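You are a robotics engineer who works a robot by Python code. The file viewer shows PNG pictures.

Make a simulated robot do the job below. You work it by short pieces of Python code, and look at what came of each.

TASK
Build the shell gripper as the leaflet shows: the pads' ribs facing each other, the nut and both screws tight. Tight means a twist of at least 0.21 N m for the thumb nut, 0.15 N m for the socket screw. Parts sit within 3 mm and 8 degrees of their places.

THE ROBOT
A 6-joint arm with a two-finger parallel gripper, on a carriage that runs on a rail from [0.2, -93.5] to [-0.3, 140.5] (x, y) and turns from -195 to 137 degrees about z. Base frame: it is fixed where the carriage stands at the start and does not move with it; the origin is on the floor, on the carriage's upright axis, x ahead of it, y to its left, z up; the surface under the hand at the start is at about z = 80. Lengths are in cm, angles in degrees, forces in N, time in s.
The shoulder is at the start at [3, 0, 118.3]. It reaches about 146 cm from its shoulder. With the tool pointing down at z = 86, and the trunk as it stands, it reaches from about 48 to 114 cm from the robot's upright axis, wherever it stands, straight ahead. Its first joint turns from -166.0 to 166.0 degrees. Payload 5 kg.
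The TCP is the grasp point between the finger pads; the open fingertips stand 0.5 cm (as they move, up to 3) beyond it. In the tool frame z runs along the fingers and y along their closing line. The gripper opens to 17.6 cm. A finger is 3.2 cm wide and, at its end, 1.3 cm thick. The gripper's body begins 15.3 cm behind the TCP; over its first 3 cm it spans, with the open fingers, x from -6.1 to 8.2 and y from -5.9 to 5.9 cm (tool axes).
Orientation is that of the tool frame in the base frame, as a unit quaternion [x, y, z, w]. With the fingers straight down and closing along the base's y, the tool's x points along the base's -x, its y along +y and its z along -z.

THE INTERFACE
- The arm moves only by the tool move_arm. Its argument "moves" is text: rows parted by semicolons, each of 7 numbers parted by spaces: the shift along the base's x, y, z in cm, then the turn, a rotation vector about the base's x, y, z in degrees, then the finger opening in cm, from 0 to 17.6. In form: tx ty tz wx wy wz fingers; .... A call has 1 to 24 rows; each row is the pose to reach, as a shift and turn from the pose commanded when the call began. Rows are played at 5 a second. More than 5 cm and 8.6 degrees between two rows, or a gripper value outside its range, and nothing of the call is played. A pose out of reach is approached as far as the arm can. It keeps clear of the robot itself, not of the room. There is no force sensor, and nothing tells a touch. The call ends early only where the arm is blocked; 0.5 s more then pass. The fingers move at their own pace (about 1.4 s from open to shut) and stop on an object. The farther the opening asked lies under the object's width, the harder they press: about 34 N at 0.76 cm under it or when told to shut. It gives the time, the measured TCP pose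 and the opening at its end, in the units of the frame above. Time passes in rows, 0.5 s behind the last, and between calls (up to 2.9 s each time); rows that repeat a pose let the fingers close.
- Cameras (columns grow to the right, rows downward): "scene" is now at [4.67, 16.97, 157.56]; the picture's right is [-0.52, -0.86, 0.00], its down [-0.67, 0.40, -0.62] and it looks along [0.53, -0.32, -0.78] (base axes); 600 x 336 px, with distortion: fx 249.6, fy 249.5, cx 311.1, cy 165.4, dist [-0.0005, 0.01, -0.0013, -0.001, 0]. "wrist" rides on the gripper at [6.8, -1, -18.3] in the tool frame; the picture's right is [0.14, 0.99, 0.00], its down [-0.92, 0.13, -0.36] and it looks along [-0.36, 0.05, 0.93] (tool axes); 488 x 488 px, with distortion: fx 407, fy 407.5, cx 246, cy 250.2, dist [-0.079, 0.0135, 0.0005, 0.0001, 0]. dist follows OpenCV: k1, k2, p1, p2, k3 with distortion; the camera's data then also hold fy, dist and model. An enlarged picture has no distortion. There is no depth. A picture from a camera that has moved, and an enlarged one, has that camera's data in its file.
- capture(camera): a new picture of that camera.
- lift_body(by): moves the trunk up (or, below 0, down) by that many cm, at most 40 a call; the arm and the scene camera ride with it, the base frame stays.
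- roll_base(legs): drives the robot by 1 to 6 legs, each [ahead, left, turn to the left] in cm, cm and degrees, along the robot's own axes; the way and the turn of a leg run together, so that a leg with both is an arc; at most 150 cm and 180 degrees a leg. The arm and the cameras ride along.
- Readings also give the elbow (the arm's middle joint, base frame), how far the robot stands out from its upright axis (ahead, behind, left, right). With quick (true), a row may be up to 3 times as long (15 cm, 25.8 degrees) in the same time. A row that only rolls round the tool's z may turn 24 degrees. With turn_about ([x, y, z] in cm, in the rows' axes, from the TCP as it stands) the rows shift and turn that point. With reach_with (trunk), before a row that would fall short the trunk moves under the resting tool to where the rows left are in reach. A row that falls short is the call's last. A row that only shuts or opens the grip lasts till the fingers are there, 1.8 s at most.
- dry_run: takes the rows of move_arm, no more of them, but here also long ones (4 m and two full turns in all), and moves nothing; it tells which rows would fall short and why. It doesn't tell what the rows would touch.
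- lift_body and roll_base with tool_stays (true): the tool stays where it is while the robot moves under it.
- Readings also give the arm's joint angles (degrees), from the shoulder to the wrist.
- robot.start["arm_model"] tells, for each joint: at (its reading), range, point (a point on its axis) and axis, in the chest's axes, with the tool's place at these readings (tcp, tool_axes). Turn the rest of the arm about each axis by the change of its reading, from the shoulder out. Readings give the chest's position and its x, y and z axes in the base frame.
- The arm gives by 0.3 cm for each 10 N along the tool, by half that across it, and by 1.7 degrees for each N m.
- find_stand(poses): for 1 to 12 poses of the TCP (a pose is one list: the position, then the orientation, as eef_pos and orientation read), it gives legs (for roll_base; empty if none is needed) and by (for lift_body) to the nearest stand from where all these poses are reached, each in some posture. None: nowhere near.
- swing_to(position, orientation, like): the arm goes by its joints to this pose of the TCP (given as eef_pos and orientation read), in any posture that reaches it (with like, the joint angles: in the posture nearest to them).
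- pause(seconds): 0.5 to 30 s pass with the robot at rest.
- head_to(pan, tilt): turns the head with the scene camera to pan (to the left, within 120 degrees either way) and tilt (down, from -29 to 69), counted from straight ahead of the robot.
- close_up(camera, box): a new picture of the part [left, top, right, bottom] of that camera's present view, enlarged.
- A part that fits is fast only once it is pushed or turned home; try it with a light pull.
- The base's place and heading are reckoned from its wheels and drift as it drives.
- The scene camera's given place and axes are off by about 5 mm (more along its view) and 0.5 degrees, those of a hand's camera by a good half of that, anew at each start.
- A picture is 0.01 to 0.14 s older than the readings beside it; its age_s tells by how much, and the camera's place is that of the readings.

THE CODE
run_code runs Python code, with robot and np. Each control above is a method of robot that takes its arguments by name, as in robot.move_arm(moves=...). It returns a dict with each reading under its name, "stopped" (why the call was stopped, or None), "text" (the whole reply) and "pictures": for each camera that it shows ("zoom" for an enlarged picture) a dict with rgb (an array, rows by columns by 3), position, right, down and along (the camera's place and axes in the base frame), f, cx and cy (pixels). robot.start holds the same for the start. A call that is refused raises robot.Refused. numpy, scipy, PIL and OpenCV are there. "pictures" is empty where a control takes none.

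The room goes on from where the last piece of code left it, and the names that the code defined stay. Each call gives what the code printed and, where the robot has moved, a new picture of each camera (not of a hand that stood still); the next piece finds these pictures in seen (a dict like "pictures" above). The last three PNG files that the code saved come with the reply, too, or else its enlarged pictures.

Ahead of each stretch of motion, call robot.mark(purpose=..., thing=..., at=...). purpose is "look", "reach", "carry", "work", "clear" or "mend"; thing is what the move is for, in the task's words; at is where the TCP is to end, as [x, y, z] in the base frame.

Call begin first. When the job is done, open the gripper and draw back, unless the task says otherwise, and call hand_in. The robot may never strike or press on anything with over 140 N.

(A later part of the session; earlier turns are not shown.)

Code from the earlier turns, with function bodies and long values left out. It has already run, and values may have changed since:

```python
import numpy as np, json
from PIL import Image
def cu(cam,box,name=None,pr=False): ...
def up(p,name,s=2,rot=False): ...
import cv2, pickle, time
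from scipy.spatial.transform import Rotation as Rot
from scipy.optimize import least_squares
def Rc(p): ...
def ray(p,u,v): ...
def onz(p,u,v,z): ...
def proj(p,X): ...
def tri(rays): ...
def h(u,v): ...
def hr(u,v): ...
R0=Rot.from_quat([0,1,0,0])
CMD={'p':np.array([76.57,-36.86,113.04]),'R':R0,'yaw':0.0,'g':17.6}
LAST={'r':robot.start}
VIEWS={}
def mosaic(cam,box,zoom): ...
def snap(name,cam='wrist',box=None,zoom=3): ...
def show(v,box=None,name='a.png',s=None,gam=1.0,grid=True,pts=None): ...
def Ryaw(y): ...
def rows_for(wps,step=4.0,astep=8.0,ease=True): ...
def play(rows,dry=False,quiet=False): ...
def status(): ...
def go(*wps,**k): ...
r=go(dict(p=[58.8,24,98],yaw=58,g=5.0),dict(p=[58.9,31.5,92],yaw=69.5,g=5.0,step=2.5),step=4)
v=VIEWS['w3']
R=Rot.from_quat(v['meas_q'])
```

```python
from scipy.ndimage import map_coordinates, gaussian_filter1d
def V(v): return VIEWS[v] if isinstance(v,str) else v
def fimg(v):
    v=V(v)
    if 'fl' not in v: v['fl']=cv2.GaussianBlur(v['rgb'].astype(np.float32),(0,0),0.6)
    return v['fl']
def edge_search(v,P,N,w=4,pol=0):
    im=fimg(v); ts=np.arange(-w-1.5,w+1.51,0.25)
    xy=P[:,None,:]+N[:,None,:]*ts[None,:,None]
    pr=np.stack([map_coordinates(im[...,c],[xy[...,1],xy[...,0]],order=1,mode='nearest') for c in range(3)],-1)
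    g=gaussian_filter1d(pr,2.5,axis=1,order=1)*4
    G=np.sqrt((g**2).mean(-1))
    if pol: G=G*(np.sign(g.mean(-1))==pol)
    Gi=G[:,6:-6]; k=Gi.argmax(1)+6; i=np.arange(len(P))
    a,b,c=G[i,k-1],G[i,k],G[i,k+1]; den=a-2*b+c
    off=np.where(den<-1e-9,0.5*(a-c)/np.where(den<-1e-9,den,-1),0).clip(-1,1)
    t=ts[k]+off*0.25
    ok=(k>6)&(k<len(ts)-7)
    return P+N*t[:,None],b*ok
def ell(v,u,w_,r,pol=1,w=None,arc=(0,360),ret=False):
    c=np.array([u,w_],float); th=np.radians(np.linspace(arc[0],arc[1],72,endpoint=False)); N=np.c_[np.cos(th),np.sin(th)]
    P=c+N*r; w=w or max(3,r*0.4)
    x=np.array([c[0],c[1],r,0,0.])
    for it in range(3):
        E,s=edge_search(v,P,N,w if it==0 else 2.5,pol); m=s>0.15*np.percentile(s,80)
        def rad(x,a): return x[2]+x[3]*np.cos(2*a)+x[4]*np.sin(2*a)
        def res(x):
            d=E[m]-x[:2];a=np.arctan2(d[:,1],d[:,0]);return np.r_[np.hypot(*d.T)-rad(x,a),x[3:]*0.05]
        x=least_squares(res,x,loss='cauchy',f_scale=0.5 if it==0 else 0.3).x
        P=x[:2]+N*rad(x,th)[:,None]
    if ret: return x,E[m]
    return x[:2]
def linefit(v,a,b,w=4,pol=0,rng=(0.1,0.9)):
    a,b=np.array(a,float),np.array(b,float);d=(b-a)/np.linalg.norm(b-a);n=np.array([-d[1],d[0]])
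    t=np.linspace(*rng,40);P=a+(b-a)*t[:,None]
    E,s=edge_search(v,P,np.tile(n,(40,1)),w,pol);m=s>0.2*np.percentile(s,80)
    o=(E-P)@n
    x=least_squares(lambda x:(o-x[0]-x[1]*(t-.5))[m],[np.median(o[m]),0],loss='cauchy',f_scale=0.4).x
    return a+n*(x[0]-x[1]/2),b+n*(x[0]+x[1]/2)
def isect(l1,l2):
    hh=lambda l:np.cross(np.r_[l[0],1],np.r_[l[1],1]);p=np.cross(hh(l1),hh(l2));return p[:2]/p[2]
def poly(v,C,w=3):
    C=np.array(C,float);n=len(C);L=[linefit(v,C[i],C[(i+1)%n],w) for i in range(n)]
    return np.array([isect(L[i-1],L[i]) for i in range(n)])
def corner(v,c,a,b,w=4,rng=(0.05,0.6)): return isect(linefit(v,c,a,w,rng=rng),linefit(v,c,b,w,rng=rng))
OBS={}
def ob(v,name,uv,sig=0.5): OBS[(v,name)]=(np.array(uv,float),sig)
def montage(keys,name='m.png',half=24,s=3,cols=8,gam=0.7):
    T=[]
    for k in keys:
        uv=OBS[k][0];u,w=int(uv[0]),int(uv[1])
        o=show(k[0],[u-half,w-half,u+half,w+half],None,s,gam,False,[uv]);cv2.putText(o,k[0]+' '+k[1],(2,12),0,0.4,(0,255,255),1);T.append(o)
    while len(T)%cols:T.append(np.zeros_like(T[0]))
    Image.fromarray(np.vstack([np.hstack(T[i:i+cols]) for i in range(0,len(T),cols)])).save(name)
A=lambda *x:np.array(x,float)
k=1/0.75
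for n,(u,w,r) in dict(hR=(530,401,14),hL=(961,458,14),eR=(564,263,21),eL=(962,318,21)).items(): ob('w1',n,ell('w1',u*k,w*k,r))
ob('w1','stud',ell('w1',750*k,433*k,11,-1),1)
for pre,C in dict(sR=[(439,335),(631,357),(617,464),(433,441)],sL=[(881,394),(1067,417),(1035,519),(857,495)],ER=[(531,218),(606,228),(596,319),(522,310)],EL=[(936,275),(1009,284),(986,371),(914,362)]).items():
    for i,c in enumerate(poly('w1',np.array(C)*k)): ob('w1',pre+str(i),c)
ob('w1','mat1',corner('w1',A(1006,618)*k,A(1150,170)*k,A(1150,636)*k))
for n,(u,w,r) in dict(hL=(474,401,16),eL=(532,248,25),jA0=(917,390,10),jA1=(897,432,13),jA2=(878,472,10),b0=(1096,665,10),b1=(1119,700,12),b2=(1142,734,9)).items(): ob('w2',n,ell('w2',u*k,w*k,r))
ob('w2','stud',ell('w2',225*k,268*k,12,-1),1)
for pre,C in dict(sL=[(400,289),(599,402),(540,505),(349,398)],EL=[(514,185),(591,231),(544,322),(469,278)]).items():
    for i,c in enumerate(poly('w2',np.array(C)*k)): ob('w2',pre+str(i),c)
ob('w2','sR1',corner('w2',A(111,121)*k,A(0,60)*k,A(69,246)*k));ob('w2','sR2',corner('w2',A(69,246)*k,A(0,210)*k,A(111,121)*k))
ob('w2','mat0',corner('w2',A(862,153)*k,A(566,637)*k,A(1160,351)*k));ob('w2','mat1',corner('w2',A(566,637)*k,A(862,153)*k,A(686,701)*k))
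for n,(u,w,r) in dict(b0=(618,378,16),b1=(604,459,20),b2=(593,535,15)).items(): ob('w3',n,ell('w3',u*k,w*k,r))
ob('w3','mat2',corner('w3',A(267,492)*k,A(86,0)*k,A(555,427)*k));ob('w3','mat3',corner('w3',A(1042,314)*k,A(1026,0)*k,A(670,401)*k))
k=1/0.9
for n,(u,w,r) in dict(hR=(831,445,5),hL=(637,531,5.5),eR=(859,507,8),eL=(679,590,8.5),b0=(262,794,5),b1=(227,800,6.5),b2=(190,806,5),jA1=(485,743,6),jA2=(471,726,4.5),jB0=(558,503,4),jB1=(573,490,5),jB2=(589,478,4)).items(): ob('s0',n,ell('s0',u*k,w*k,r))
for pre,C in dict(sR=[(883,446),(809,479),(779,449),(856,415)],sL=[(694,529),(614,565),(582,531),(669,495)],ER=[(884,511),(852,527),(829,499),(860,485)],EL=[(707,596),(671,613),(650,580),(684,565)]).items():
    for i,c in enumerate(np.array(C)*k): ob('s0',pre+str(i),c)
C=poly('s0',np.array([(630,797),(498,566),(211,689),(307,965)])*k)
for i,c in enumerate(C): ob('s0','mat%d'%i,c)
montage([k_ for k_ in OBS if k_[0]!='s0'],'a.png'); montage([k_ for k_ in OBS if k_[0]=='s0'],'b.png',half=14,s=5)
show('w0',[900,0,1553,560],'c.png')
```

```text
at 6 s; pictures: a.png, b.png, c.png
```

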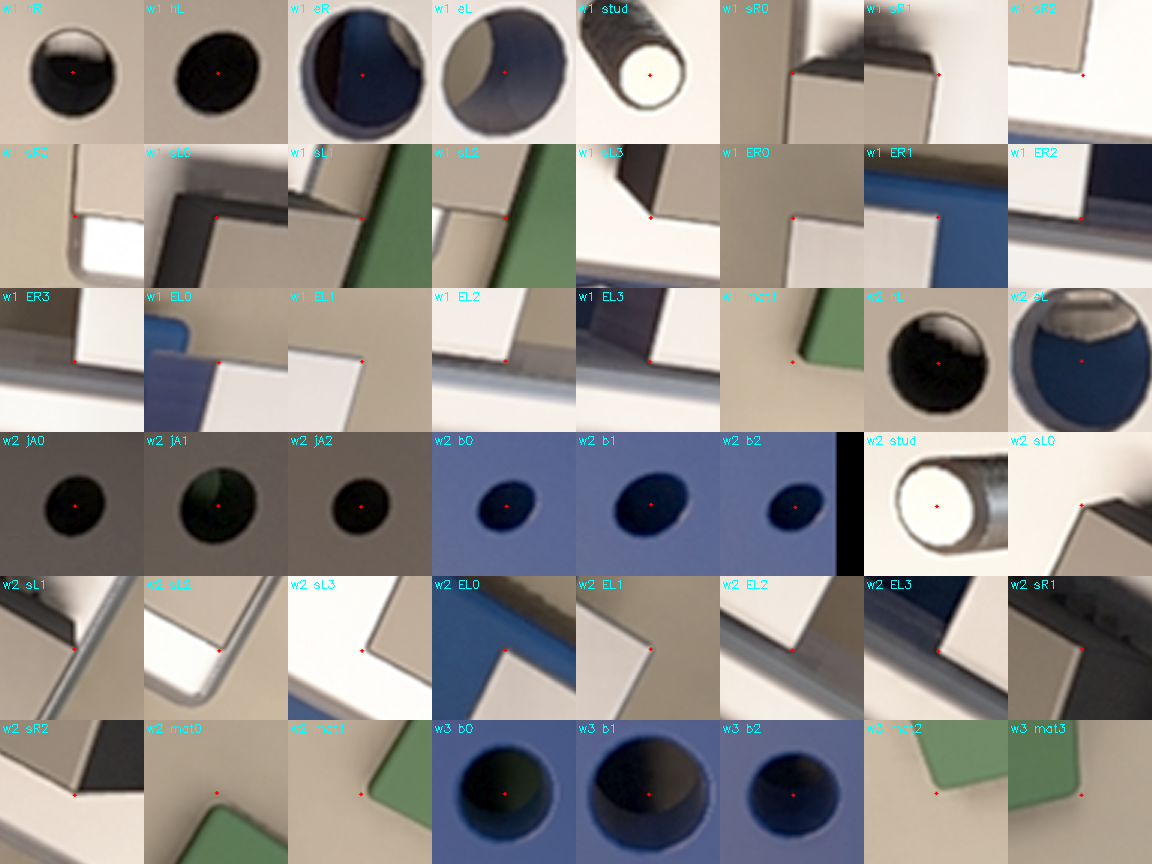

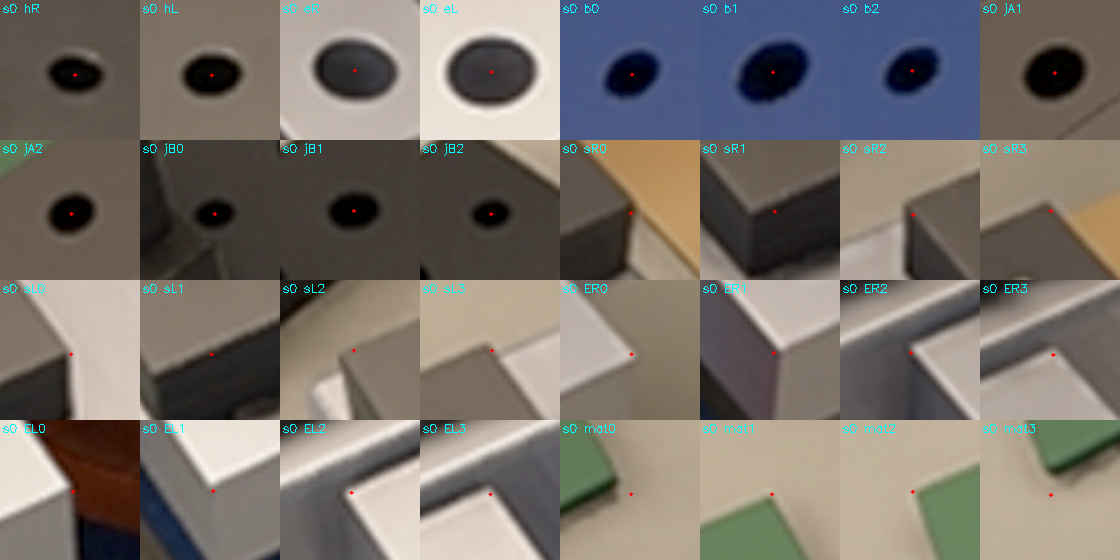

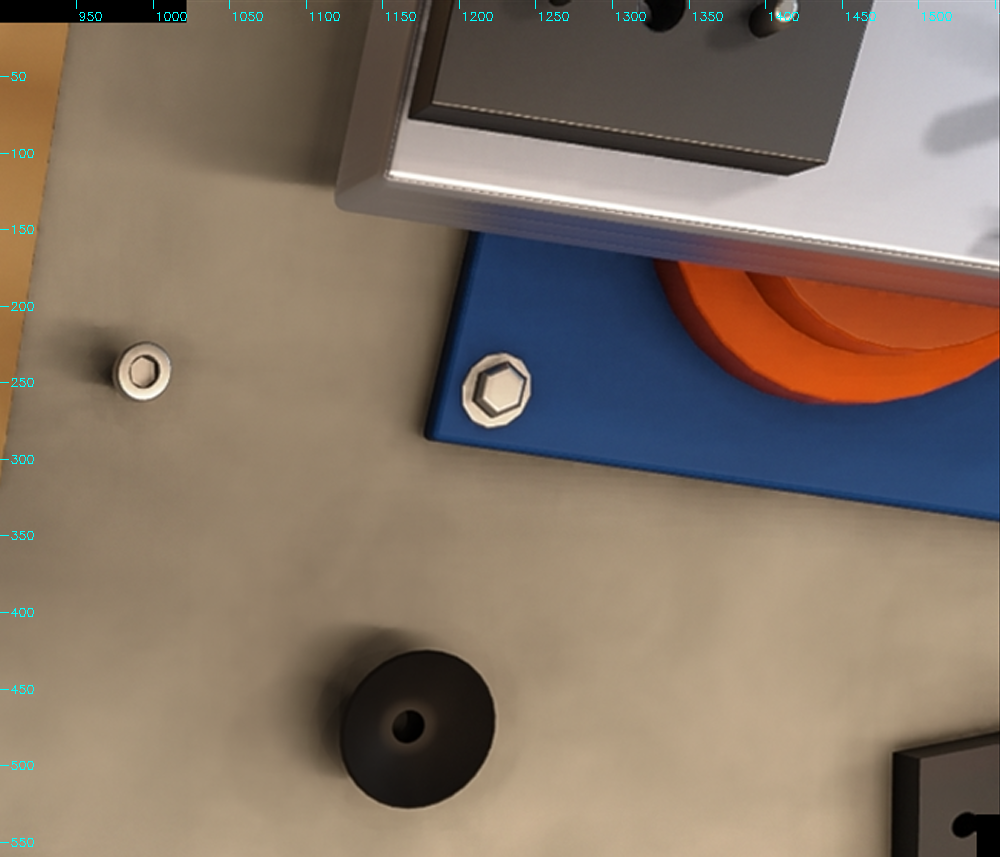

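```python
for pre,C in dict(sR=[(981,495),(894,532),(864,497),(951,460)],sL=[(770,588),(670,632),(644,591),(743,549)],ER=[(982,568),(948,585),(921,554),(955,538)],EL=[(785,662),(745,680),(722,644),(760,627)]).items():
    for i,c in enumerate(poly('s0',np.array(C),2.5)): ob('s0',pre+str(i),c,0.7)
for k_ in OBS:
    if k_[1].startswith('mat'): OBS[k_]=(OBS[k_][0],2.0)
k=1/1.531
def w0p(x,y): return A(900+x*k,y*k)
ob('w0','sR3',corner('w0',w0p(432,102),w0p(448,0),w0p(826,161),2.5,(0.1,0.9)),1)
ob('w0','sR2',corner('w0',w0p(826,161),w0p(868,0),w0p(432,102),2.5,(0.1,0.9)),1)
ob('w0','cup1h',ell('w0',*w0p(408,726),10.5,1,3));ob('w0','cup1r',ell('w0',*w0p(418,729),51,1,6),1)
ob('w0','boltBR',w0p(502,389),1); ob('w0','scr2',ell('w0',*w0p(144,371),18,-1,3),1)
k=1/0.75
ob('w1','cup1h',ell('w1',533.5*k,634*k,9,1,3));ob('w1','cup1r',ell('w1',532*k,640*k,45,1,6),1)
ob('w1','boltBR',A(556.5,493.5)*k,1); ob('w1','scr1',ell('w1',419*k,258*k,17,-1,3),1)
ob('w1','plug1',ell('w1',268*k,168*k,29,0,4),2)
ob('w2','boltBR',A(90,300)*k,1.5)
ob('s0','cup1r',ell('s0',736/.9,415/.9,19,1,5),1.5); ob('s0','scr1',A(914,513)/.9,1); ob('s0','stud',A(737.5,480.5)/.9,1)
# leaflet matches
def siftm(a,b,ba,bb,pre,sig=0.6):
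    sf=cv2.SIFT_create(4000)
    def kp(v,box):
        g=cv2.cvtColor(V(v)['rgb'],cv2.COLOR_RGB2GRAY);m=np.zeros_like(g);cv2.fillPoly(m,[np.array(box,np.int32)],255);return g,m
    ga,ma=kp(a,ba);gb,mb=kp(b,bb)
    ka,da=sf.detectAndCompute(ga,ma);kb,db=sf.detectAndCompute(gb,mb)
    M=[m for m,n in cv2.BFMatcher().knnMatch(da,db,k=2) if m.distance<0.8*n.distance]
    pa=np.array([ka[m.queryIdx].pt for m in M]);pb=np.array([kb[m.trainIdx].pt for m in M])
    H,inl=cv2.findHomography(pa,pb,cv2.RANSAC,2.0)
    print(a,b,len(M),inl.sum())
    return H,ga,gb,ma,mb
H01,ga,gb,ma,mb=siftm('w0','w1',[(790,560),(1280,700),(1250,950),(1500,1200),(1500,1500),(620,1350)],[(520,980),(990,1090),(1130,1440),(280,1380),(420,1090)],'L')
H0s,_,gs,_,ms=siftm('w0','s0',[(790,560),(1280,700),(1250,950),(1500,1200),(1500,1500),(620,1350)],[(355,130),(820,50),(900,380),(470,490)],'L')
print(H01,H0s)
```

```text
w0 w1 359 121
w0 s0 244 97
[[   1.068   -0.285 -301.13 ]
 [  -0.125    1.232  313.534]
 [  -0.       0.       1.   ]] [[  -0.704    0.292 1335.105]
 [   0.174   -0.427  502.984]
 [  -0.       0.001    1.   ]]
at 6 s; pictures: none, as the robot has not moved
```

```python
def transfer(ga,gb,H,pts,half=22):
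    wb=cv2.warpPerspective(gb,H,ga.shape[::-1],flags=cv2.INTER_CUBIC|cv2.WARP_INVERSE_MAP);out=[]
    a=cv2.GaussianBlur(ga,(0,0),1.5)
    for x,y in pts:
        x,y=int(x),int(y);T=a[y-half:y+half+1,x-half:x+half+1];S=wb[y-half-6:y+half+7,x-half-6:x+half+7]
        if T.shape!=(2*half+1,)*2 or S.shape!=(2*half+13,)*2: out.append(None);continue
        c=cv2.matchTemplate(S,T,cv2.TM_CCOEFF_NORMED);j,i=np.unravel_index(c.argmax(),c.shape)
        if c.max()<0.9 or min(i,j)==0 or max(i,j)==12: out.append(None);continue
        q=lambda a,b,c_:0.5*(a-c_)/(a-2*b+c_)
        p=np.array([x+i-6+q(*c[j,i-1:i+2]),y+j-6+q(*c[j-1:j+2,i]),1]);p=H@p;out.append(p[:2]/p[2])
    return out
pts=cv2.goodFeaturesToTrack(cv2.GaussianBlur(ga,(0,0),1.5),30,0.05,90,mask=ma)[:,0].astype(int)
t1=transfer(ga,gb,H01,pts);t2=transfer(ga,gs,H0s,pts);nn=0
for i,(p,a_,b_) in enumerate(zip(pts,t1,t2)):
    if a_ is not None and b_ is not None:
        ob('w0','L%d'%i,p,0.7);ob('w1','L%d'%i,a_,0.7);ob('s0','L%d'%i,b_,0.7);nn+=1
print(nn)
CAL={'w':np.zeros(6),'s':np.zeros(6)};DV={};PT={}
def cam(v,cal=None,dv=None):
    """corrected camera of a view (offsets in camera axes: cm, deg)"""
    v=V(v);c=(cal or CAL)[v['cam'][0]];d=(dv if dv is not None else DV).get(v.get('name'),np.zeros(6))
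    if 'R0' not in v: v['R0']=Rc(v)
    R=v['R0'];o=np.array(v['position'],float)+R@(c[:3]+d[:3])
    return o,R@Rot.from_rotvec(np.radians(c[3:]+d[3:])).as_matrix()
def pj(v,X,C=None):
    v=V(v);o,R=C or cam(v);c=(np.atleast_2d(X)-o)@R
    return np.c_[v['cx']+v['f']*c[:,0]/c[:,2],v['cy']+v['f']*c[:,1]/c[:,2]]
def ry(v,uv,C=None):
    v=V(v);o,R=C or cam(v);d=R@np.array([(uv[0]-v['cx'])/v['f'],(uv[1]-v['cy'])/v['f'],1]);return o,d/np.linalg.norm(d)
def oz(v,uv,z,C=None):
    o,d=ry(v,uv,C);return o+d*(z-o[2])/d[2]
SP,SR=0.08,0.1
def BA(extra=None,verbose=True):
    names=sorted({k[1] for k in OBS if sum(1 for j in OBS if j[1]==k[1])>1});vs=sorted({k[0] for k in OBS if k[1] in names})
    for n in names:
        if n not in PT: PT[n]=tri([ry(k[0],OBS[k][0]) for k in OBS if k[1]==n])[0]
    by={v:[k for k in OBS if k[0]==v and k[1] in names] for v in vs};ix={n:i for i,n in enumerate(names)}
    U={v:np.array([OBS[k][0] for k in by[v]]) for v in vs};Sg={v:np.array([OBS[k][1] for k in by[v]])[:,None] for v in vs};I={v:[ix[k[1]] for k in by[v]] for v in vs}
    x0=np.r_[CAL['w'],CAL['s'],np.concatenate([DV.get(v,np.zeros(6)) for v in vs]),np.concatenate([PT[n] for n in names])]
    def un(x): return {'w':x[:6],'s':x[6:12]},{v:x[12+6*i:18+6*i] for i,v in enumerate(vs)},x[12+6*len(vs):].reshape(-1,3)
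    def res(x):
        cal,dv,X=un(x);r=[cal['w']/A(.3,.3,.4,.3,.3,.3),cal['s']/A(.5,.5,.8,.5,.5,.5)]
        for v in vs:
            r.append(dv[v]/(A(SP,SP,SP,SR,SR,SR) if V(v)['cam']=='wrist' else A(.03,.03,.03,.03,.03,.03)))
            e=((pj(v,X[I[v]],cam(v,cal,dv))-U[v])/Sg[v]).ravel(); r.append(np.sign(e)*np.sqrt(8*(np.sqrt(1+e*e/4)-1)))
        if extra: r.append(extra(cal,dv,{n:X[ix[n]] for n in names}))
        return np.concatenate(r)
    s=least_squares(res,x0);cal,dv,X=un(s.x);CAL.update(cal);DV.update(dv);PT.update({n:X[ix[n]] for n in names})
    sd=np.sqrt(np.diag(np.linalg.inv(s.jac.T@s.jac)))
    if verbose:
        print('cost',s.cost,len(s.fun)-len(x0));print('w',CAL['w'],sd[:6]);print('s',CAL['s'],sd[6:12])
        for v in vs:
            e=pj(v,X[I[v]])-U[v];en=np.hypot(*e.T);print(v,DV[v],'rms %.2f'%np.sqrt((en**2).mean()),[(k[1],round(x,1)) for k,x in zip(by[v],en) if x>1.2])
    return s
s=BA()
for n in sorted(PT):
    if n[0]!='L': print(n,PT[n])
show('w2',[0,0,100,100],'a.png',s=0.2,grid=False)
```

```text
7
cost 10.151307501865924 97
w [ 0.254 -0.017  0.07  -0.029  0.018  0.404] [0.185 0.194 0.338 0.186 0.144 0.164]
s [ 0.08  -0.003 -0.357 -0.081  0.394 -0.412] [0.259 0.305 0.313 0.173 0.189 0.177]
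s0 [ 0.    -0.    -0.001 -0.     0.001 -0.001] rms 0.45 [('stud', np.float64(2.1))]
w0 [ 0.015  0.041 -0.019 -0.039  0.021 -0.038] rms 0.25 []
w1 [-0.017 -0.017  0.048  0.039 -0.001  0.04 ] rms 0.22 []
w2 [ 0.024 -0.02  -0.014 -0.005 -0.024  0.068] rms 0.33 []
w3 [-0.004 -0.006 -0.012  0.003  0.006 -0.025] rms 0.11 []
EL0 [52.113 -6.499 87.254]
EL1 [52.103 -3.347 87.246]
EL2 [55.741 -3.329 87.249]
EL3 [55.754 -6.492 87.247]
ER0 [ 52.18  -23.569  87.26 ]
ER1 [ 52.157 -20.415  87.236]
ER2 [ 55.801 -20.398  87.245]
ER3 [ 55.809 -23.572  87.258]
b0 [57.055 28.967 80.947]
b1 [57.994 31.392 80.871]
b2 [58.932 33.824 80.79 ]
boltBR [ 65.457 -21.129  80.637]
cup1h [ 73.684 -21.501  80.85 ]
cup1r [ 73.657 -21.508  81.649]
eL [53.673 -4.916 87.266]
eR [ 53.735 -21.993  87.249]
hL [59.198 -4.195 89.356]
hR [ 59.254 -22.683  89.337]
jA1 [52.489 13.038 81.106]
jA2 [54.462 13.413 81.104]
mat0 [43.452  5.093 79.33 ]
mat1 [69.73   5.165 79.405]
mat2 [69.53  30.264 79.634]
mat3 [43.333 30.268 79.359]
sL0 [57.027 -8.206 89.388]
sL1 [56.994 -0.238 89.401]
sL2 [61.378 -0.223 89.39 ]
sL3 [61.408 -8.191 89.374]
sR0 [ 57.091 -26.652  89.361]
sR1 [ 57.07  -18.676  89.355]
sR2 [ 61.449 -18.662  89.342]
sR3 [ 61.474 -26.634  89.354]
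scr1 [ 54.608 -29.058  81.465]
stud [ 59.242 -13.452  90.254]
at 6 s; pictures: a.png
```

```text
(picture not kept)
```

```python
snap('w3z','wrist',[135,175,335,300],6)
show('w3z',name='a.png',gam=0.7)
show('s3',[0,400,600,860],'b.png',gam=0.7)
show('s1',[120,100,380,330],'c.png',gam=0.7,s=3.5)
```

```text
at 6 s; pictures: a.png, b.png, c.png
```

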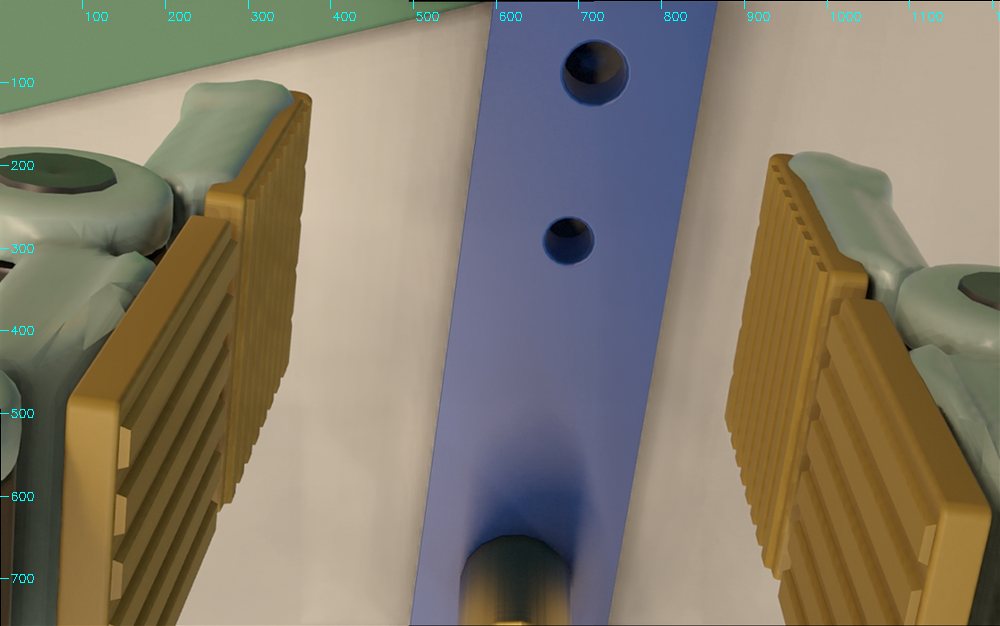

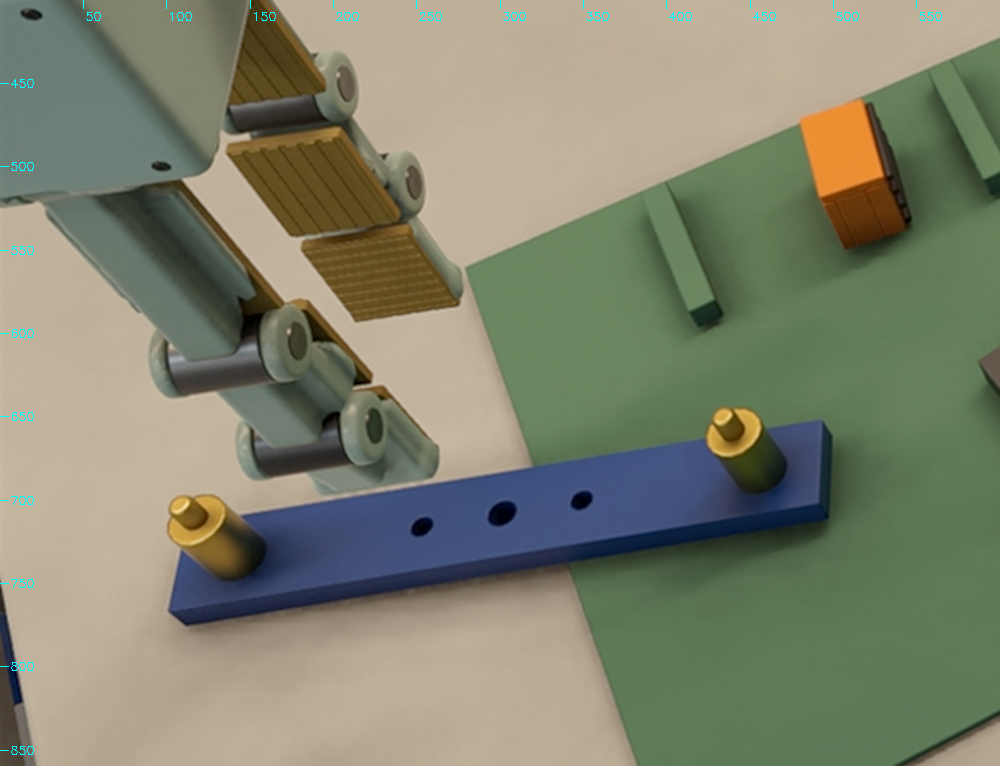

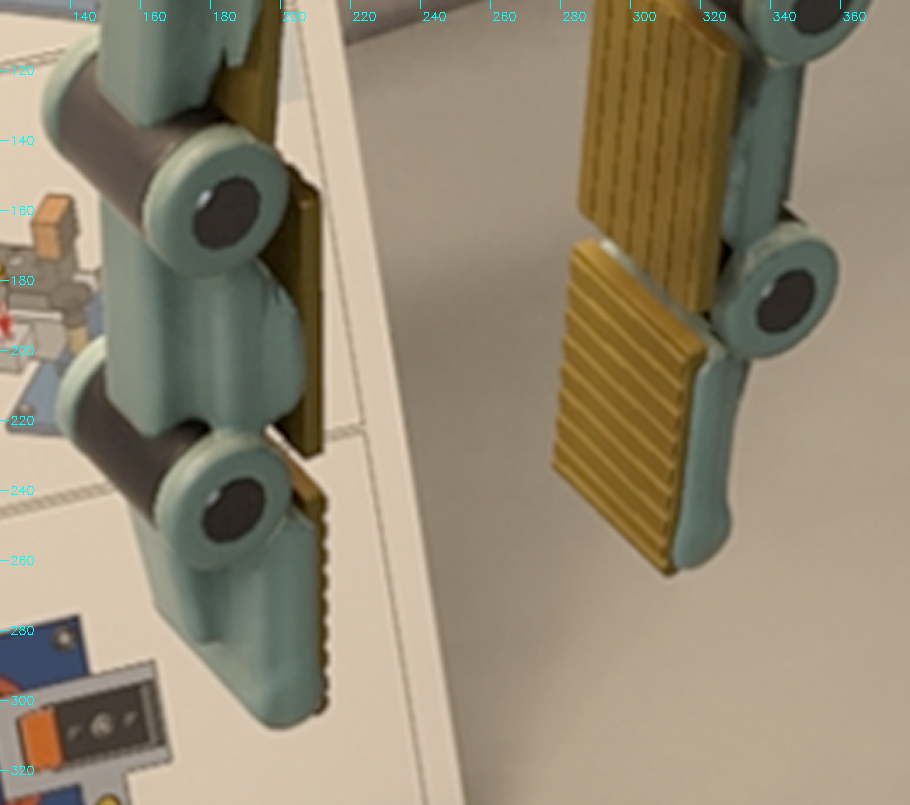

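```python
DV['w3z']=DV['w3']
C0=A(6.78,-0.97,-18.27)
M=np.mean([Rot.from_quat(VIEWS[n]['meas_q']).inv().apply(Rc(VIEWS[n]).T).T for n in('w0','w1','w2','w3')],0);u_,_,vt=np.linalg.svd(M);RC0=u_@vt
def toolpose(v):
    o,R=cam(v,{'w':np.zeros(6)});Rt=R@RC0.T;return o-Rt@C0,Rt
def totool(v,X): p,R=toolpose(v);return (np.array(X)-p)@R
def camtool():
    c=CAL['w'];return C0+RC0@c[:3],RC0@Rot.from_rotvec(np.radians(c[3:])).as_matrix()
for n in('w0','w1','w2','w3'):
    p,R=toolpose(n);print(n,p-VIEWS[n]['cmd_p'],(Rot.from_matrix(R)*VIEWS[n]['cmd_R'].inv()).as_rotvec(degrees=True))
print(VIEWS['w3z']['rgb'].shape)
k=VIEWS['w3z']['rgb'].shape[1]/1000
tips=dict(Ln=A(312,95)*k,Lf=A(289,362)*k,Rn=A(771,157)*k,Rf=A(725,417)*k)
for n,uv in (('Ln',(275.3,581.8)),('Lf',(214.2,592.6))):
    X,e=tri([ry('w3z',tips[n]),ry('s3',uv)]);print(n,X,e,totool('w3',X))
for n,uv in tips.items():
    o,d=ry('w3z',uv,camtool());y=-2.52 if n[0]=='L' else 2.52;print(n,o+d*(y-o[1])/d[1],o+d*(3-o[2])/d[2])
k=1/0.75
for n,a,b in(('Ln',A(455,467)*k,(310.3,264.6)),('Lf',A(449,587)*k,(278,233.4))):
    X,e=tri([ry('w1',a),ry('s1',b)]);print(n,X,e,totool('w1',X))
Cw=poly('w3',np.array([(606,84),(718,102),(604,742),(519,732)])*k,3)
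k=1/1.6667
Cs=np.array([(822,420),(816,506),(169,611),(183,530)])*k+[0,400]
for a,b in zip(Cw[:3],Cs[:3]): print(tri([ry('w3',a),ry('s3',b)]))
# lower corners
for top,bot in((Cs[1],A(829,519)*k+[0,400]),(Cs[2],A(187,625)*k+[0,400])):
    X=tri([ry('w3',Cw[1 if top is Cs[1] else 2]),ry('s3',top)])[0]
k3=1/0.75
for a,b in(((660,164),(724,416)),((568,748),(183,503))): print('post tip',tri([ry('w3',A(*a)*k3),ry('s3',A(*b)*k+[0,400])]))
for a,b in(((658,166),(732,432)),((568,730),(196,520))): print('post shoulder',tri([ry('w3',A(*a)*k3),ry('s3',A(*b)*k+[0,400])]))
for i,bot in((1,A(829,519)),(2,A(187,625))):
    X=tri([ry('w3',Cw[i]),ry('s3',Cs[i])])[0];print('bottom',tri([(X,A(0,0,1)),ry('s3',bot*k+[0,400])]))
```

```text
w0 [ 0.255 -0.012 -0.079] [-0.083 -0.08  -0.037]
w1 [ 0.35  -0.266 -0.141] [-0.66  -0.583  0.009]
w2 [ 0.028 -0.079 -0.25 ] [-0.207 -0.057  0.177]
w3 [-0.017  0.079 -0.224] [-0.353  0.083  0.074]
(757, 1209, 3)
Ln [60.803 29.259 88.561] [0.025, 0.025] [ 1.484 -2.607  3.227]
Lf [61.899 32.223 88.418] [0.018, 0.018] [-1.677 -2.599  3.35 ]
Ln [ 1.686 -2.52   2.32 ] [ 1.516 -2.58   3.   ]
Lf [-1.348 -2.52   2.471] [-1.557 -2.566  3.   ]
Rn [1.273 2.52  3.848] [1.486 2.396 3.   ]
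Rf [-1.918  2.52   3.861] [-1.577  2.394  3.   ]
Ln [ 57.997 -23.49  106.343] [0.041, 0.041] [ 1.389 -3.183  3.539]
Lf [ 61.057 -23.376 106.485] [0.038, 0.038] [-1.672 -3.07   3.427]
(array([55.681, 21.02 , 81.23 ]), [0.009, 0.009])
(array([52.694, 22.21 , 81.161]), [0.053, 0.053])
(array([60.277, 41.731, 80.507]), [0.025, 0.025])
post tip (array([54.95 , 23.555, 84.966]), [0.029, 0.029])
post tip (array([61.023, 39.375, 84.547]), [0.034, 0.034])
post shoulder (array([54.915, 23.565, 83.991]), [0.004, 0.004])
post shoulder (array([61.069, 39.45 , 83.339]), [0.017, 0.017])
bottom (array([52.699, 22.164, 80.02 ]), [0.046, 0.046])
bottom (array([60.289, 41.702, 79.302]), [0.031, 0.031])
at 6 s; pictures: none, as the robot has not moved
```

```python
o,R=camtool();TC=(A(-0.1,-0.085,3.3)-o)@R
def extra(cal,dv,X):
    c=cal['w'];o=C0+RC0@c[:3];R=RC0@Rot.from_rotvec(np.radians(c[3:])).as_matrix()
    r=[(o+R@TC-A(0,0,2.98))/A(.03,.03,.08)]
    for grp in (['sL0','sL1','sL2','sL3','sR0','sR1','sR2','sR3','hL','hR'],['EL0','EL1','EL2','EL3','ER0','ER1','ER2','ER3','eL','eR']):
        z=np.array([X[n][2] for n in grp]);r.append((z-z.mean())/0.02)
    return np.concatenate(r)
for i in range(3): ob('w3','bc%d'%i,Cw[i],0.7); ob('s3','bc%d'%i,Cs[i],1.0)
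for n,(u,w,r) in dict(b0=(582,500,6.5),b1=(502,513,8),b2=(422,526,6.5)).items(): ob('s3',n,ell('s3',u*k,w*k+400,r))
s=BA(extra)
for n in sorted(PT):
    if n[0]!='L': print(n,PT[n])
for n in('w0','w1','w2','w3'):
    p,R=toolpose(n);print(n,p-VIEWS[n]['cmd_p'],(Rot.from_matrix(R)*VIEWS[n]['cmd_R'].inv()).as_rotvec(degrees=True))
d=PT['bc2']-PT['bc1'];print(np.degrees(np.arctan2(d[1],d[0])),np.linalg.norm(d),np.degrees(np.arcsin(d[2]/np.linalg.norm(d))))
d=PT['b2']-PT['b0'];print(np.degrees(np.arctan2(d[1],d[0])),np.linalg.norm(d))
def circ(v,X,r0,pol=1,w=3,C=None,ret=False,arc=(0,360)):
    """fit a horizontal circle at height X[2]; returns centre, radius"""
    X=np.array(X,float);r=r0;th=np.radians(np.linspace(*arc,90,endpoint=False));U=np.c_[np.cos(th),np.sin(th),0*th]
    for it in range(3):
        P=pj(v,X+U*r,C);T=pj(v,X+np.c_[np.cos(th+.01),np.sin(th+.01),0*th]*r,C)-P;N=np.c_[T[:,1],-T[:,0]];N/=np.linalg.norm(N,axis=1)[:,None]
        N*=np.sign(((P-pj(v,X,C))*N).sum(1))[:,None]
        E,s=edge_search(v,P,N,w if it==0 else min(w,2.5),pol);m=s>0.2*np.percentile(s,80)
        Q=np.array([oz(v,e,X[2],C) for e in E[m]])
        f=least_squares(lambda x:np.hypot(*(Q[:,:2]-x[:2]).T)-x[2],[X[0],X[1],r],loss='cauchy',f_scale=0.01);X[:2]=f.x[:2];r=f.x[2]
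    if ret: return X,r,E[m],np.median(np.abs(f.fun))
    return X,r
for v,n,r in(('w3','b0',.35),('w3','b1',.45),('w3','b2',.35),('w2','hL',.42),('w2','eL',.65),('w2','jA1',.45),('w2','jA2',.35),('w1','hR',.42),('w1','eR',.65)): print(v,n,circ(v,PT[n],r))
show('w1',[900,430,1100,680],'a.png',s=4)
```

```text
cost 13.076212749733484 129
w [ 0.355  0.013 -0.244 -0.025  0.007  0.385] [0.049 0.072 0.074 0.157 0.103 0.115]
s [ 0.115 -0.147 -0.489 -0.052  0.387 -0.428] [0.214 0.25  0.164 0.152 0.138 0.105]
s0 [-0.002  0.001  0.    -0.001  0.    -0.002] rms 0.46 [('stud', np.float64(2.1))]
s3 [ 0.002 -0.001 -0.001  0.001  0.001 -0.   ] rms 0.64 [('bc1', np.float64(1.4))]
w0 [ 0.037  0.031 -0.034 -0.02   0.047 -0.035] rms 0.25 []
w1 [-0.029 -0.015  0.048  0.023 -0.013  0.032] rms 0.24 []
w2 [ 0.003 -0.008 -0.03  -0.014 -0.044  0.058] rms 0.32 []
w3 [ 0.001 -0.01   0.022  0.009  0.003 -0.012] rms 0.18 []
EL0 [52.021 -6.482 87.668]
EL1 [52.011 -3.338 87.665]
EL2 [55.639 -3.319 87.666]
EL3 [55.652 -6.473 87.666]
ER0 [ 52.095 -23.503  87.668]
ER1 [ 52.07  -20.357  87.667]
ER2 [ 55.704 -20.338  87.667]
ER3 [ 55.714 -23.505  87.668]
b0 [56.943 28.886 81.374]
b1 [57.877 31.302 81.297]
b2 [58.81  33.724 81.215]
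bc0 [55.578 20.973 81.64 ]
bc1 [52.611 22.118 81.569]
bc2 [60.154 41.604 80.939]
boltBR [ 65.328 -21.067  81.103]
cup1h [ 73.53  -21.436  81.314]
cup1r [ 73.503 -21.441  82.107]
eL [53.577 -4.901 87.67 ]
eR [ 53.644 -21.931  87.668]
hL [59.083 -4.182 89.778]
hR [ 59.141 -22.613  89.78 ]
jA1 [52.392 12.999 81.535]
jA2 [54.36  13.374 81.533]
mat0 [43.383  5.073 79.764]
mat1 [69.591  5.152 79.839]
mat2 [69.326 30.169 80.133]
mat3 [43.276 30.188 79.749]
sL0 [56.923 -8.181 89.786]
sL1 [56.89  -0.229 89.787]
sL2 [61.263 -0.214 89.785]
sL3 [61.292 -8.165 89.783]
sR0 [ 56.991 -26.573  89.782]
sR1 [ 56.966 -18.621  89.782]
sR2 [ 61.331 -18.604  89.778]
sR3 [ 61.359 -26.553  89.782]
scr1 [ 54.518 -28.978  81.906]
stud [ 59.131 -13.412  90.671]
w0 [ 0.231  0.016 -0.072] [-0.061 -0.058 -0.03 ]
w1 [ 0.359 -0.281 -0.138] [-0.671 -0.6    0.012]
w2 [ 0.049 -0.1   -0.23 ] [-0.222 -0.076  0.178]
w3 [-0.02   0.087 -0.257] [-0.358  0.086  0.061]
68.83891790819986 20.903796602031715 -1.7258264981344384
68.89795584484393 5.1882467187082675
w3 b0 (array([56.939, 28.893, 81.374]), np.float64(0.3657837182474573))
w3 b1 (array([57.876, 31.306, 81.297]), np.float64(0.476895402648663))
w3 b2 (array([58.812, 33.72 , 81.215]), np.float64(0.37118806544409244))
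w2 hL (array([59.084, -4.178, 89.778]), np.float64(0.4565810655549859))
w2 eL (array([53.581, -4.899, 87.67 ]), np.float64(0.6586008180944493))
w2 jA1 (array([52.394, 13.   , 81.535]), np.float64(0.4390105079355129))
w2 jA2 (array([54.361, 13.374, 81.533]), np.float64(0.3371032064690337))
w1 hR (array([ 59.15 , -22.616,  89.78 ]), np.float64(0.4553139896818649))
w1 eR (array([ 53.648, -21.93 ,  87.668]), np.float64(0.655660175306158))
at 6 s; pictures: a.png
```

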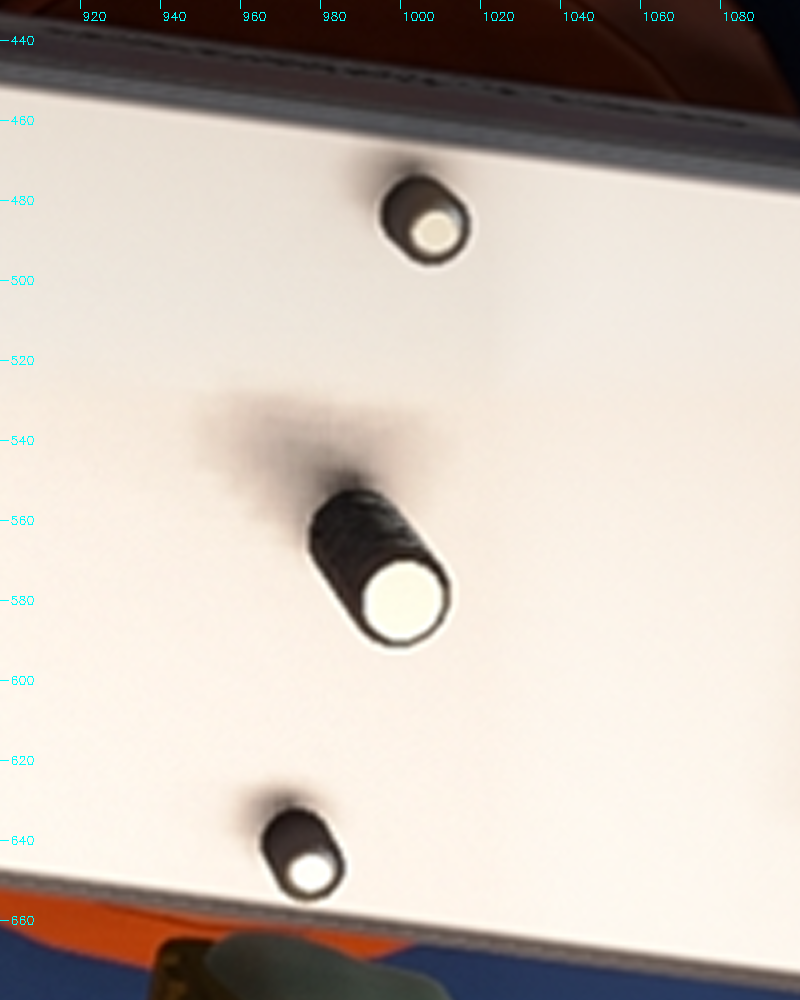

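```python
CMD['tilt']=np.zeros(2)
def Rp(y,t): return Rot.from_rotvec(np.radians([t[0],t[1],0]))*Rot.from_euler('z',y,degrees=True)*R0
def rows_for(wps,step=4.0,astep=8.0):
    out=[];p=CMD['p'].copy();y=CMD['yaw'];g=CMD['g'];tl=CMD['tilt'].copy()
    for i,w in enumerate(wps):
        p2=np.array(w['p'],float) if 'p' in w else p+np.array(w.get('d',(0,0,0)),float)
        y2=w.get('yaw',y);g2=w.get('g',g);t2=np.array(w.get('tilt',tl),float)
        d=np.linalg.norm(p2-p);st=w.get('step',step);dt=np.linalg.norm(t2-tl)
        a=w.get('astep',astep)
        n=max(1,int(np.ceil(max(d/st,np.hypot(y2-y,dt)/a)-1e-9)),w.get('n',1))
        for k in range(1,n+1):
            t=k/n; out.append((p+(p2-p)*t,y+(y2-y)*t,g+(g2-g)*t if not w.get('gnow') else g2,tl+(t2-tl)*t))
        p,y,g,tl=p2,y2,g2,t2
    return out
LOG=[]
def play(rows,dry=False,quiet=False):
    r=None
    while rows:
        n=len(rows) if len(rows)<=24 else int(np.ceil(len(rows)/np.ceil(len(rows)/24)))
        ch,rows=rows[:n],rows[n:]
        txt=';'.join('%.3f %.3f %.3f %.4f %.4f %.4f %.3f'%(*(p-CMD['p']),*(Rp(y,t)*CMD['R'].inv()).as_rotvec(degrees=True),min(max(g,0),17.6)) for p,y,g,t in ch)
        if dry: print(robot.dry_run(moves=txt)['text']); return
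        r=robot.move_arm(moves=txt); LAST['r']=r
        p,y,g,t=ch[-1];CMD.update(p=p.copy(),yaw=y,g=g,tilt=t.copy(),R=Rp(y,t))
        LOG.append((dict(CMD),{k:v for k,v in r.items() if k not in('text','pictures')}))
        if r['stopped']: print('STOPPED',r['text']); break
    if not quiet: status()
    return r
def status():
    r=LAST['r']; e=(Rot.from_quat(r['orientation'])*CMD['R'].inv()).as_rotvec(degrees=True)
    print('t',r['time'],'cmd',CMD['p'],'yaw %.2f g %.2f'%(CMD['yaw'],CMD['g']),'tilt',CMD['tilt'],'| meas-cmd',np.array(r['eef_pos'])-CMD['p'],'rot',e,'gap',r['finger_gap'],'j',r['joint angles'])
def pnp(v,pairs,sig=0.5,prior=(SP,SR),verbose=True):
    """pairs: list of (X,uv); sets the view's own correction"""
    X=np.array([p[0] for p in pairs]);U=np.array([p[1] for p in pairs]);nm=V(v)['name']
    def res(d):
        e=((pj(v,X,cam(v,None,{nm:d}))-U)/sig).ravel();return np.r_[np.sign(e)*np.sqrt(8*(np.sqrt(1+e*e/4)-1)),d[:3]/prior[0],d[3:]/prior[1]]
    DV[nm]=least_squares(res,np.zeros(6)).x
    if verbose: print('pnp',nm,DV[nm],'res',np.hypot(*(pj(v,X)-U).T).round(1))
def where(v):
    p,R=toolpose(v);print('tool',p,'-cmd',p-V(v)['cmd_p'],'rot-cmd',(Rot.from_matrix(R)*V(v)['cmd_R'].inv()).as_rotvec(degrees=True));return p,R
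BC=(PT['hL']+PT['hR'])/2
print('centre',BC)
print('body top',tri([(BC,A(0,0,1)),ry('w1',(988.5,564))]))
for n,uv,ub,sx in(('pF',(1008.5,487.5),(1004.5,483),-1),('pB',(977,647.5),(975,641.5),1)):
    X=BC+A(2.594*sx,0.008*sx,0);print(n,tri([(X,A(0,0,1)),ry('w1',uv)]),tri([(X,A(0,0,1)),ry('w1',ub)]))
go(dict(p=[57.92,31.3,86],yaw=68.85,tilt=[-1.4,0.55],step=3),dict(p=[57.92,31.3,83.48],step=1.3))
snap('w4'); where('w4'); show('w4',[400,200,1150,1300],'a.png',gam=0.8)
snap('s4','scene',[150,185,250,241],6); show('s4',name='b.png',gam=0.8)
```

```text
centre [ 59.112 -13.397  89.779]
body top (array([ 59.116, -13.401,  88.198]), [0.006, 0.006])
pF (array([ 56.522, -13.408,  89.08 ]), [0.005, 0.005]) (array([ 56.511, -13.401,  88.174]), [0.009, 0.009])
pB (array([ 61.714, -13.399,  89.092]), [0.013, 0.013]) (array([ 61.703, -13.386,  88.377]), [0.005, 0.005])
t 7.9 cmd [57.92 31.3  83.48] yaw 68.85 g 5.00 tilt [-1.4   0.55] | meas-cmd [ 0.19  0.01 -0.1 ] rot [ 0.061 -0.216  0.122] gap 5.04 j [-30.1, 44.5, 0.0, 122.2, -4.2, 14.3, -34.8]
tool [58.072 31.247 83.461] -cmd [ 0.152 -0.053 -0.019] rot-cmd [ 0.079 -0.179  0.284]
at 8 s; pictures: scene, wrist, a.png, b.png
```

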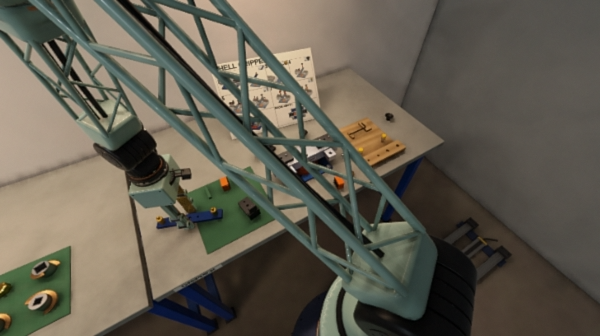

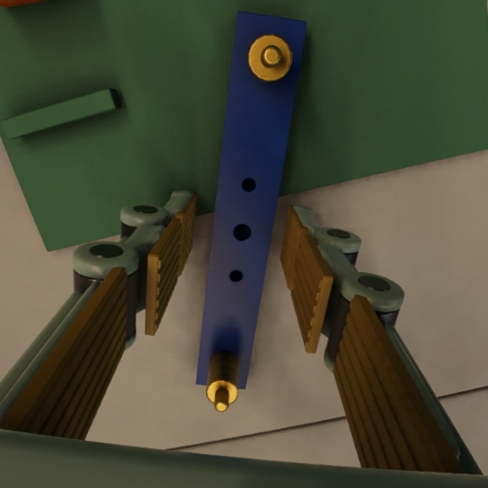

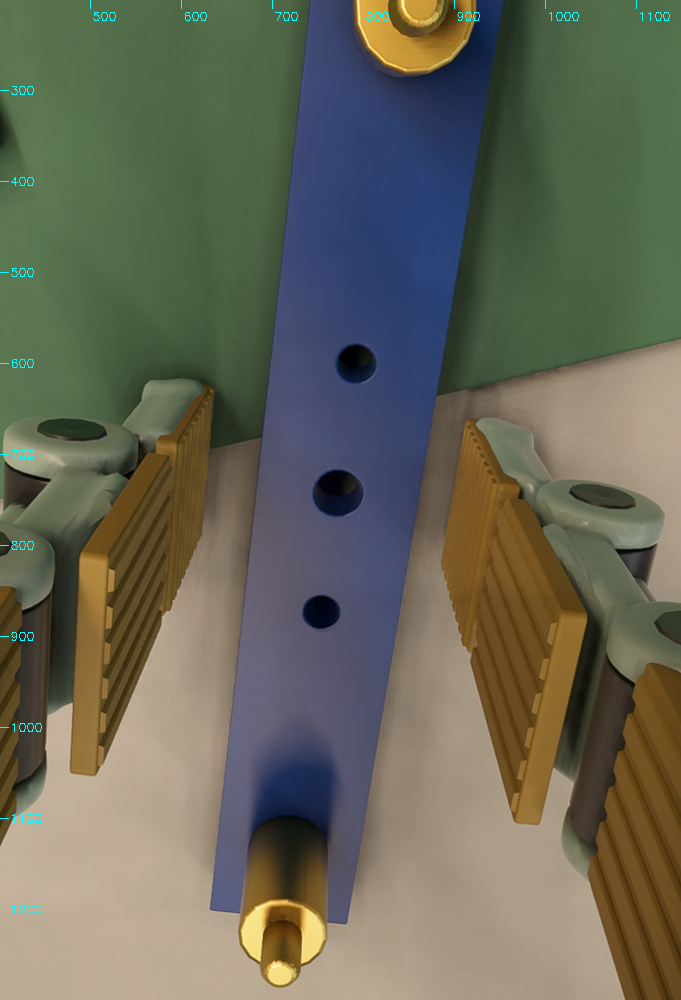

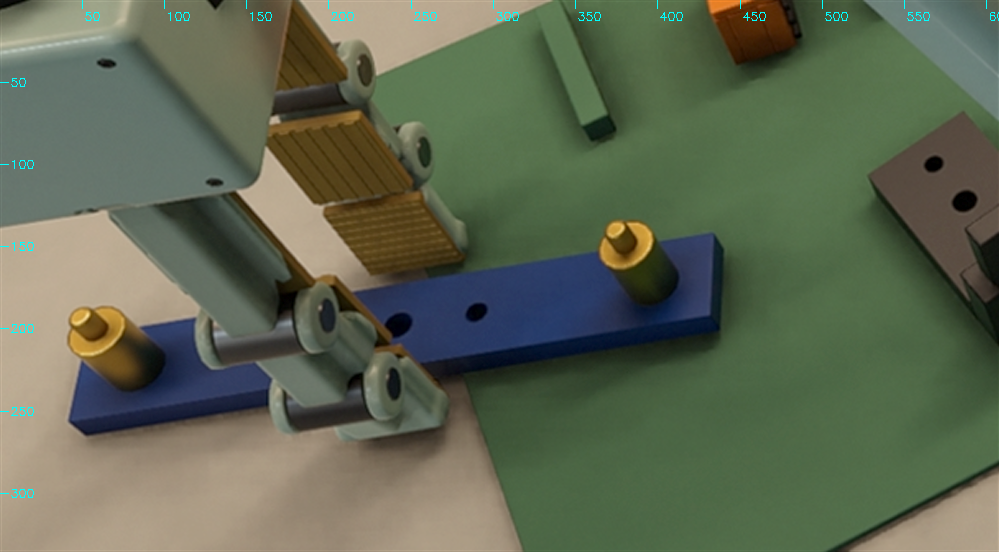

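```python
def auto(v,n,r,pol=1,w=6,sig=0.5):
    X,rr=circ(v,PT[n],r,pol,w);ob(v,n,pj(v,X)[0],sig);return rr
for n,r in(('b0',.367),('b1',.477),('b2',.37)): print(auto('w4',n,r))
show('w4',[600,0,1100,400],'a.png',s=2)
d=PT['bc2']-PT['bc1'];PT['bc3']=PT['bc0']+d
Cp=poly('w4',pj('w4',[PT['bc%d'%i] for i in range(4)]),6)
for i in range(4): ob('w4','bc%d'%i,Cp[i],0.7)
ob('w3','bc3',Cw[3],0.7)
ob('w3','tip0',ell('w3',880,219,13,-1,3),0.7);ob('w3','tip1',A(757.5,997.5),1.5)
montage([k for k in OBS if k[0]=='w4' or k[1][:3]=='tip'],'b.png',half=40,s=2.5,cols=5)
s=BA(extra)
where('w4')
for n in('b0','b1','b2','bc0','bc1','bc2','bc3'): print(n,PT[n],totool('w4',PT[n]))
```

```text
0.3686041946523638
0.4873818563645025
0.3805178058514125
cost 14.798477410894497 142
w [ 0.361  0.004 -0.245 -0.049 -0.007  0.404] [0.047 0.07  0.074 0.151 0.096 0.111]
s [ 0.102 -0.139 -0.459 -0.035  0.386 -0.402] [0.21  0.244 0.145 0.15  0.136 0.095]
s0 [-0.002  0.001  0.    -0.002  0.    -0.001] rms 0.46 [('stud', np.float64(2.1))]
s3 [ 0.002 -0.002 -0.001  0.002  0.001 -0.001] rms 0.74 [('bc1', np.float64(1.7))]
w0 [ 0.04   0.028 -0.041 -0.015  0.054 -0.035] rms 0.25 []
w1 [-0.026 -0.011  0.05   0.022 -0.009  0.033] rms 0.24 []
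w2 [-0.003  0.001 -0.03  -0.019 -0.049  0.055] rms 0.32 []
w3 [-0.029 -0.005 -0.003  0.019  0.003 -0.068] rms 0.17 []
w4 [ 0.036 -0.014  0.031 -0.013 -0.004  0.06 ] rms 0.20 []
tool [58.038 31.256 83.429] -cmd [ 0.118 -0.044 -0.051] rot-cmd [ 0.095 -0.166  0.227]
b0 [56.974 28.878 81.397] [2.553 0.148 2.093]
b1 [57.911 31.289 81.321] [-0.035  0.135  2.108]
b2 [58.844 33.707 81.238] [-2.628  0.127  2.13 ]
bc0 [55.614 20.958 81.659] [10.44 -1.41  2.02]
bc1 [52.649 22.098 81.6  ] [10.432  1.766  2.073]
bc2 [60.179 41.585 80.974] [-10.467   1.694   2.205]
bc3 [63.186 40.496 80.914] [-10.526  -1.504   2.269]
at 8 s; pictures: a.png, b.png
```

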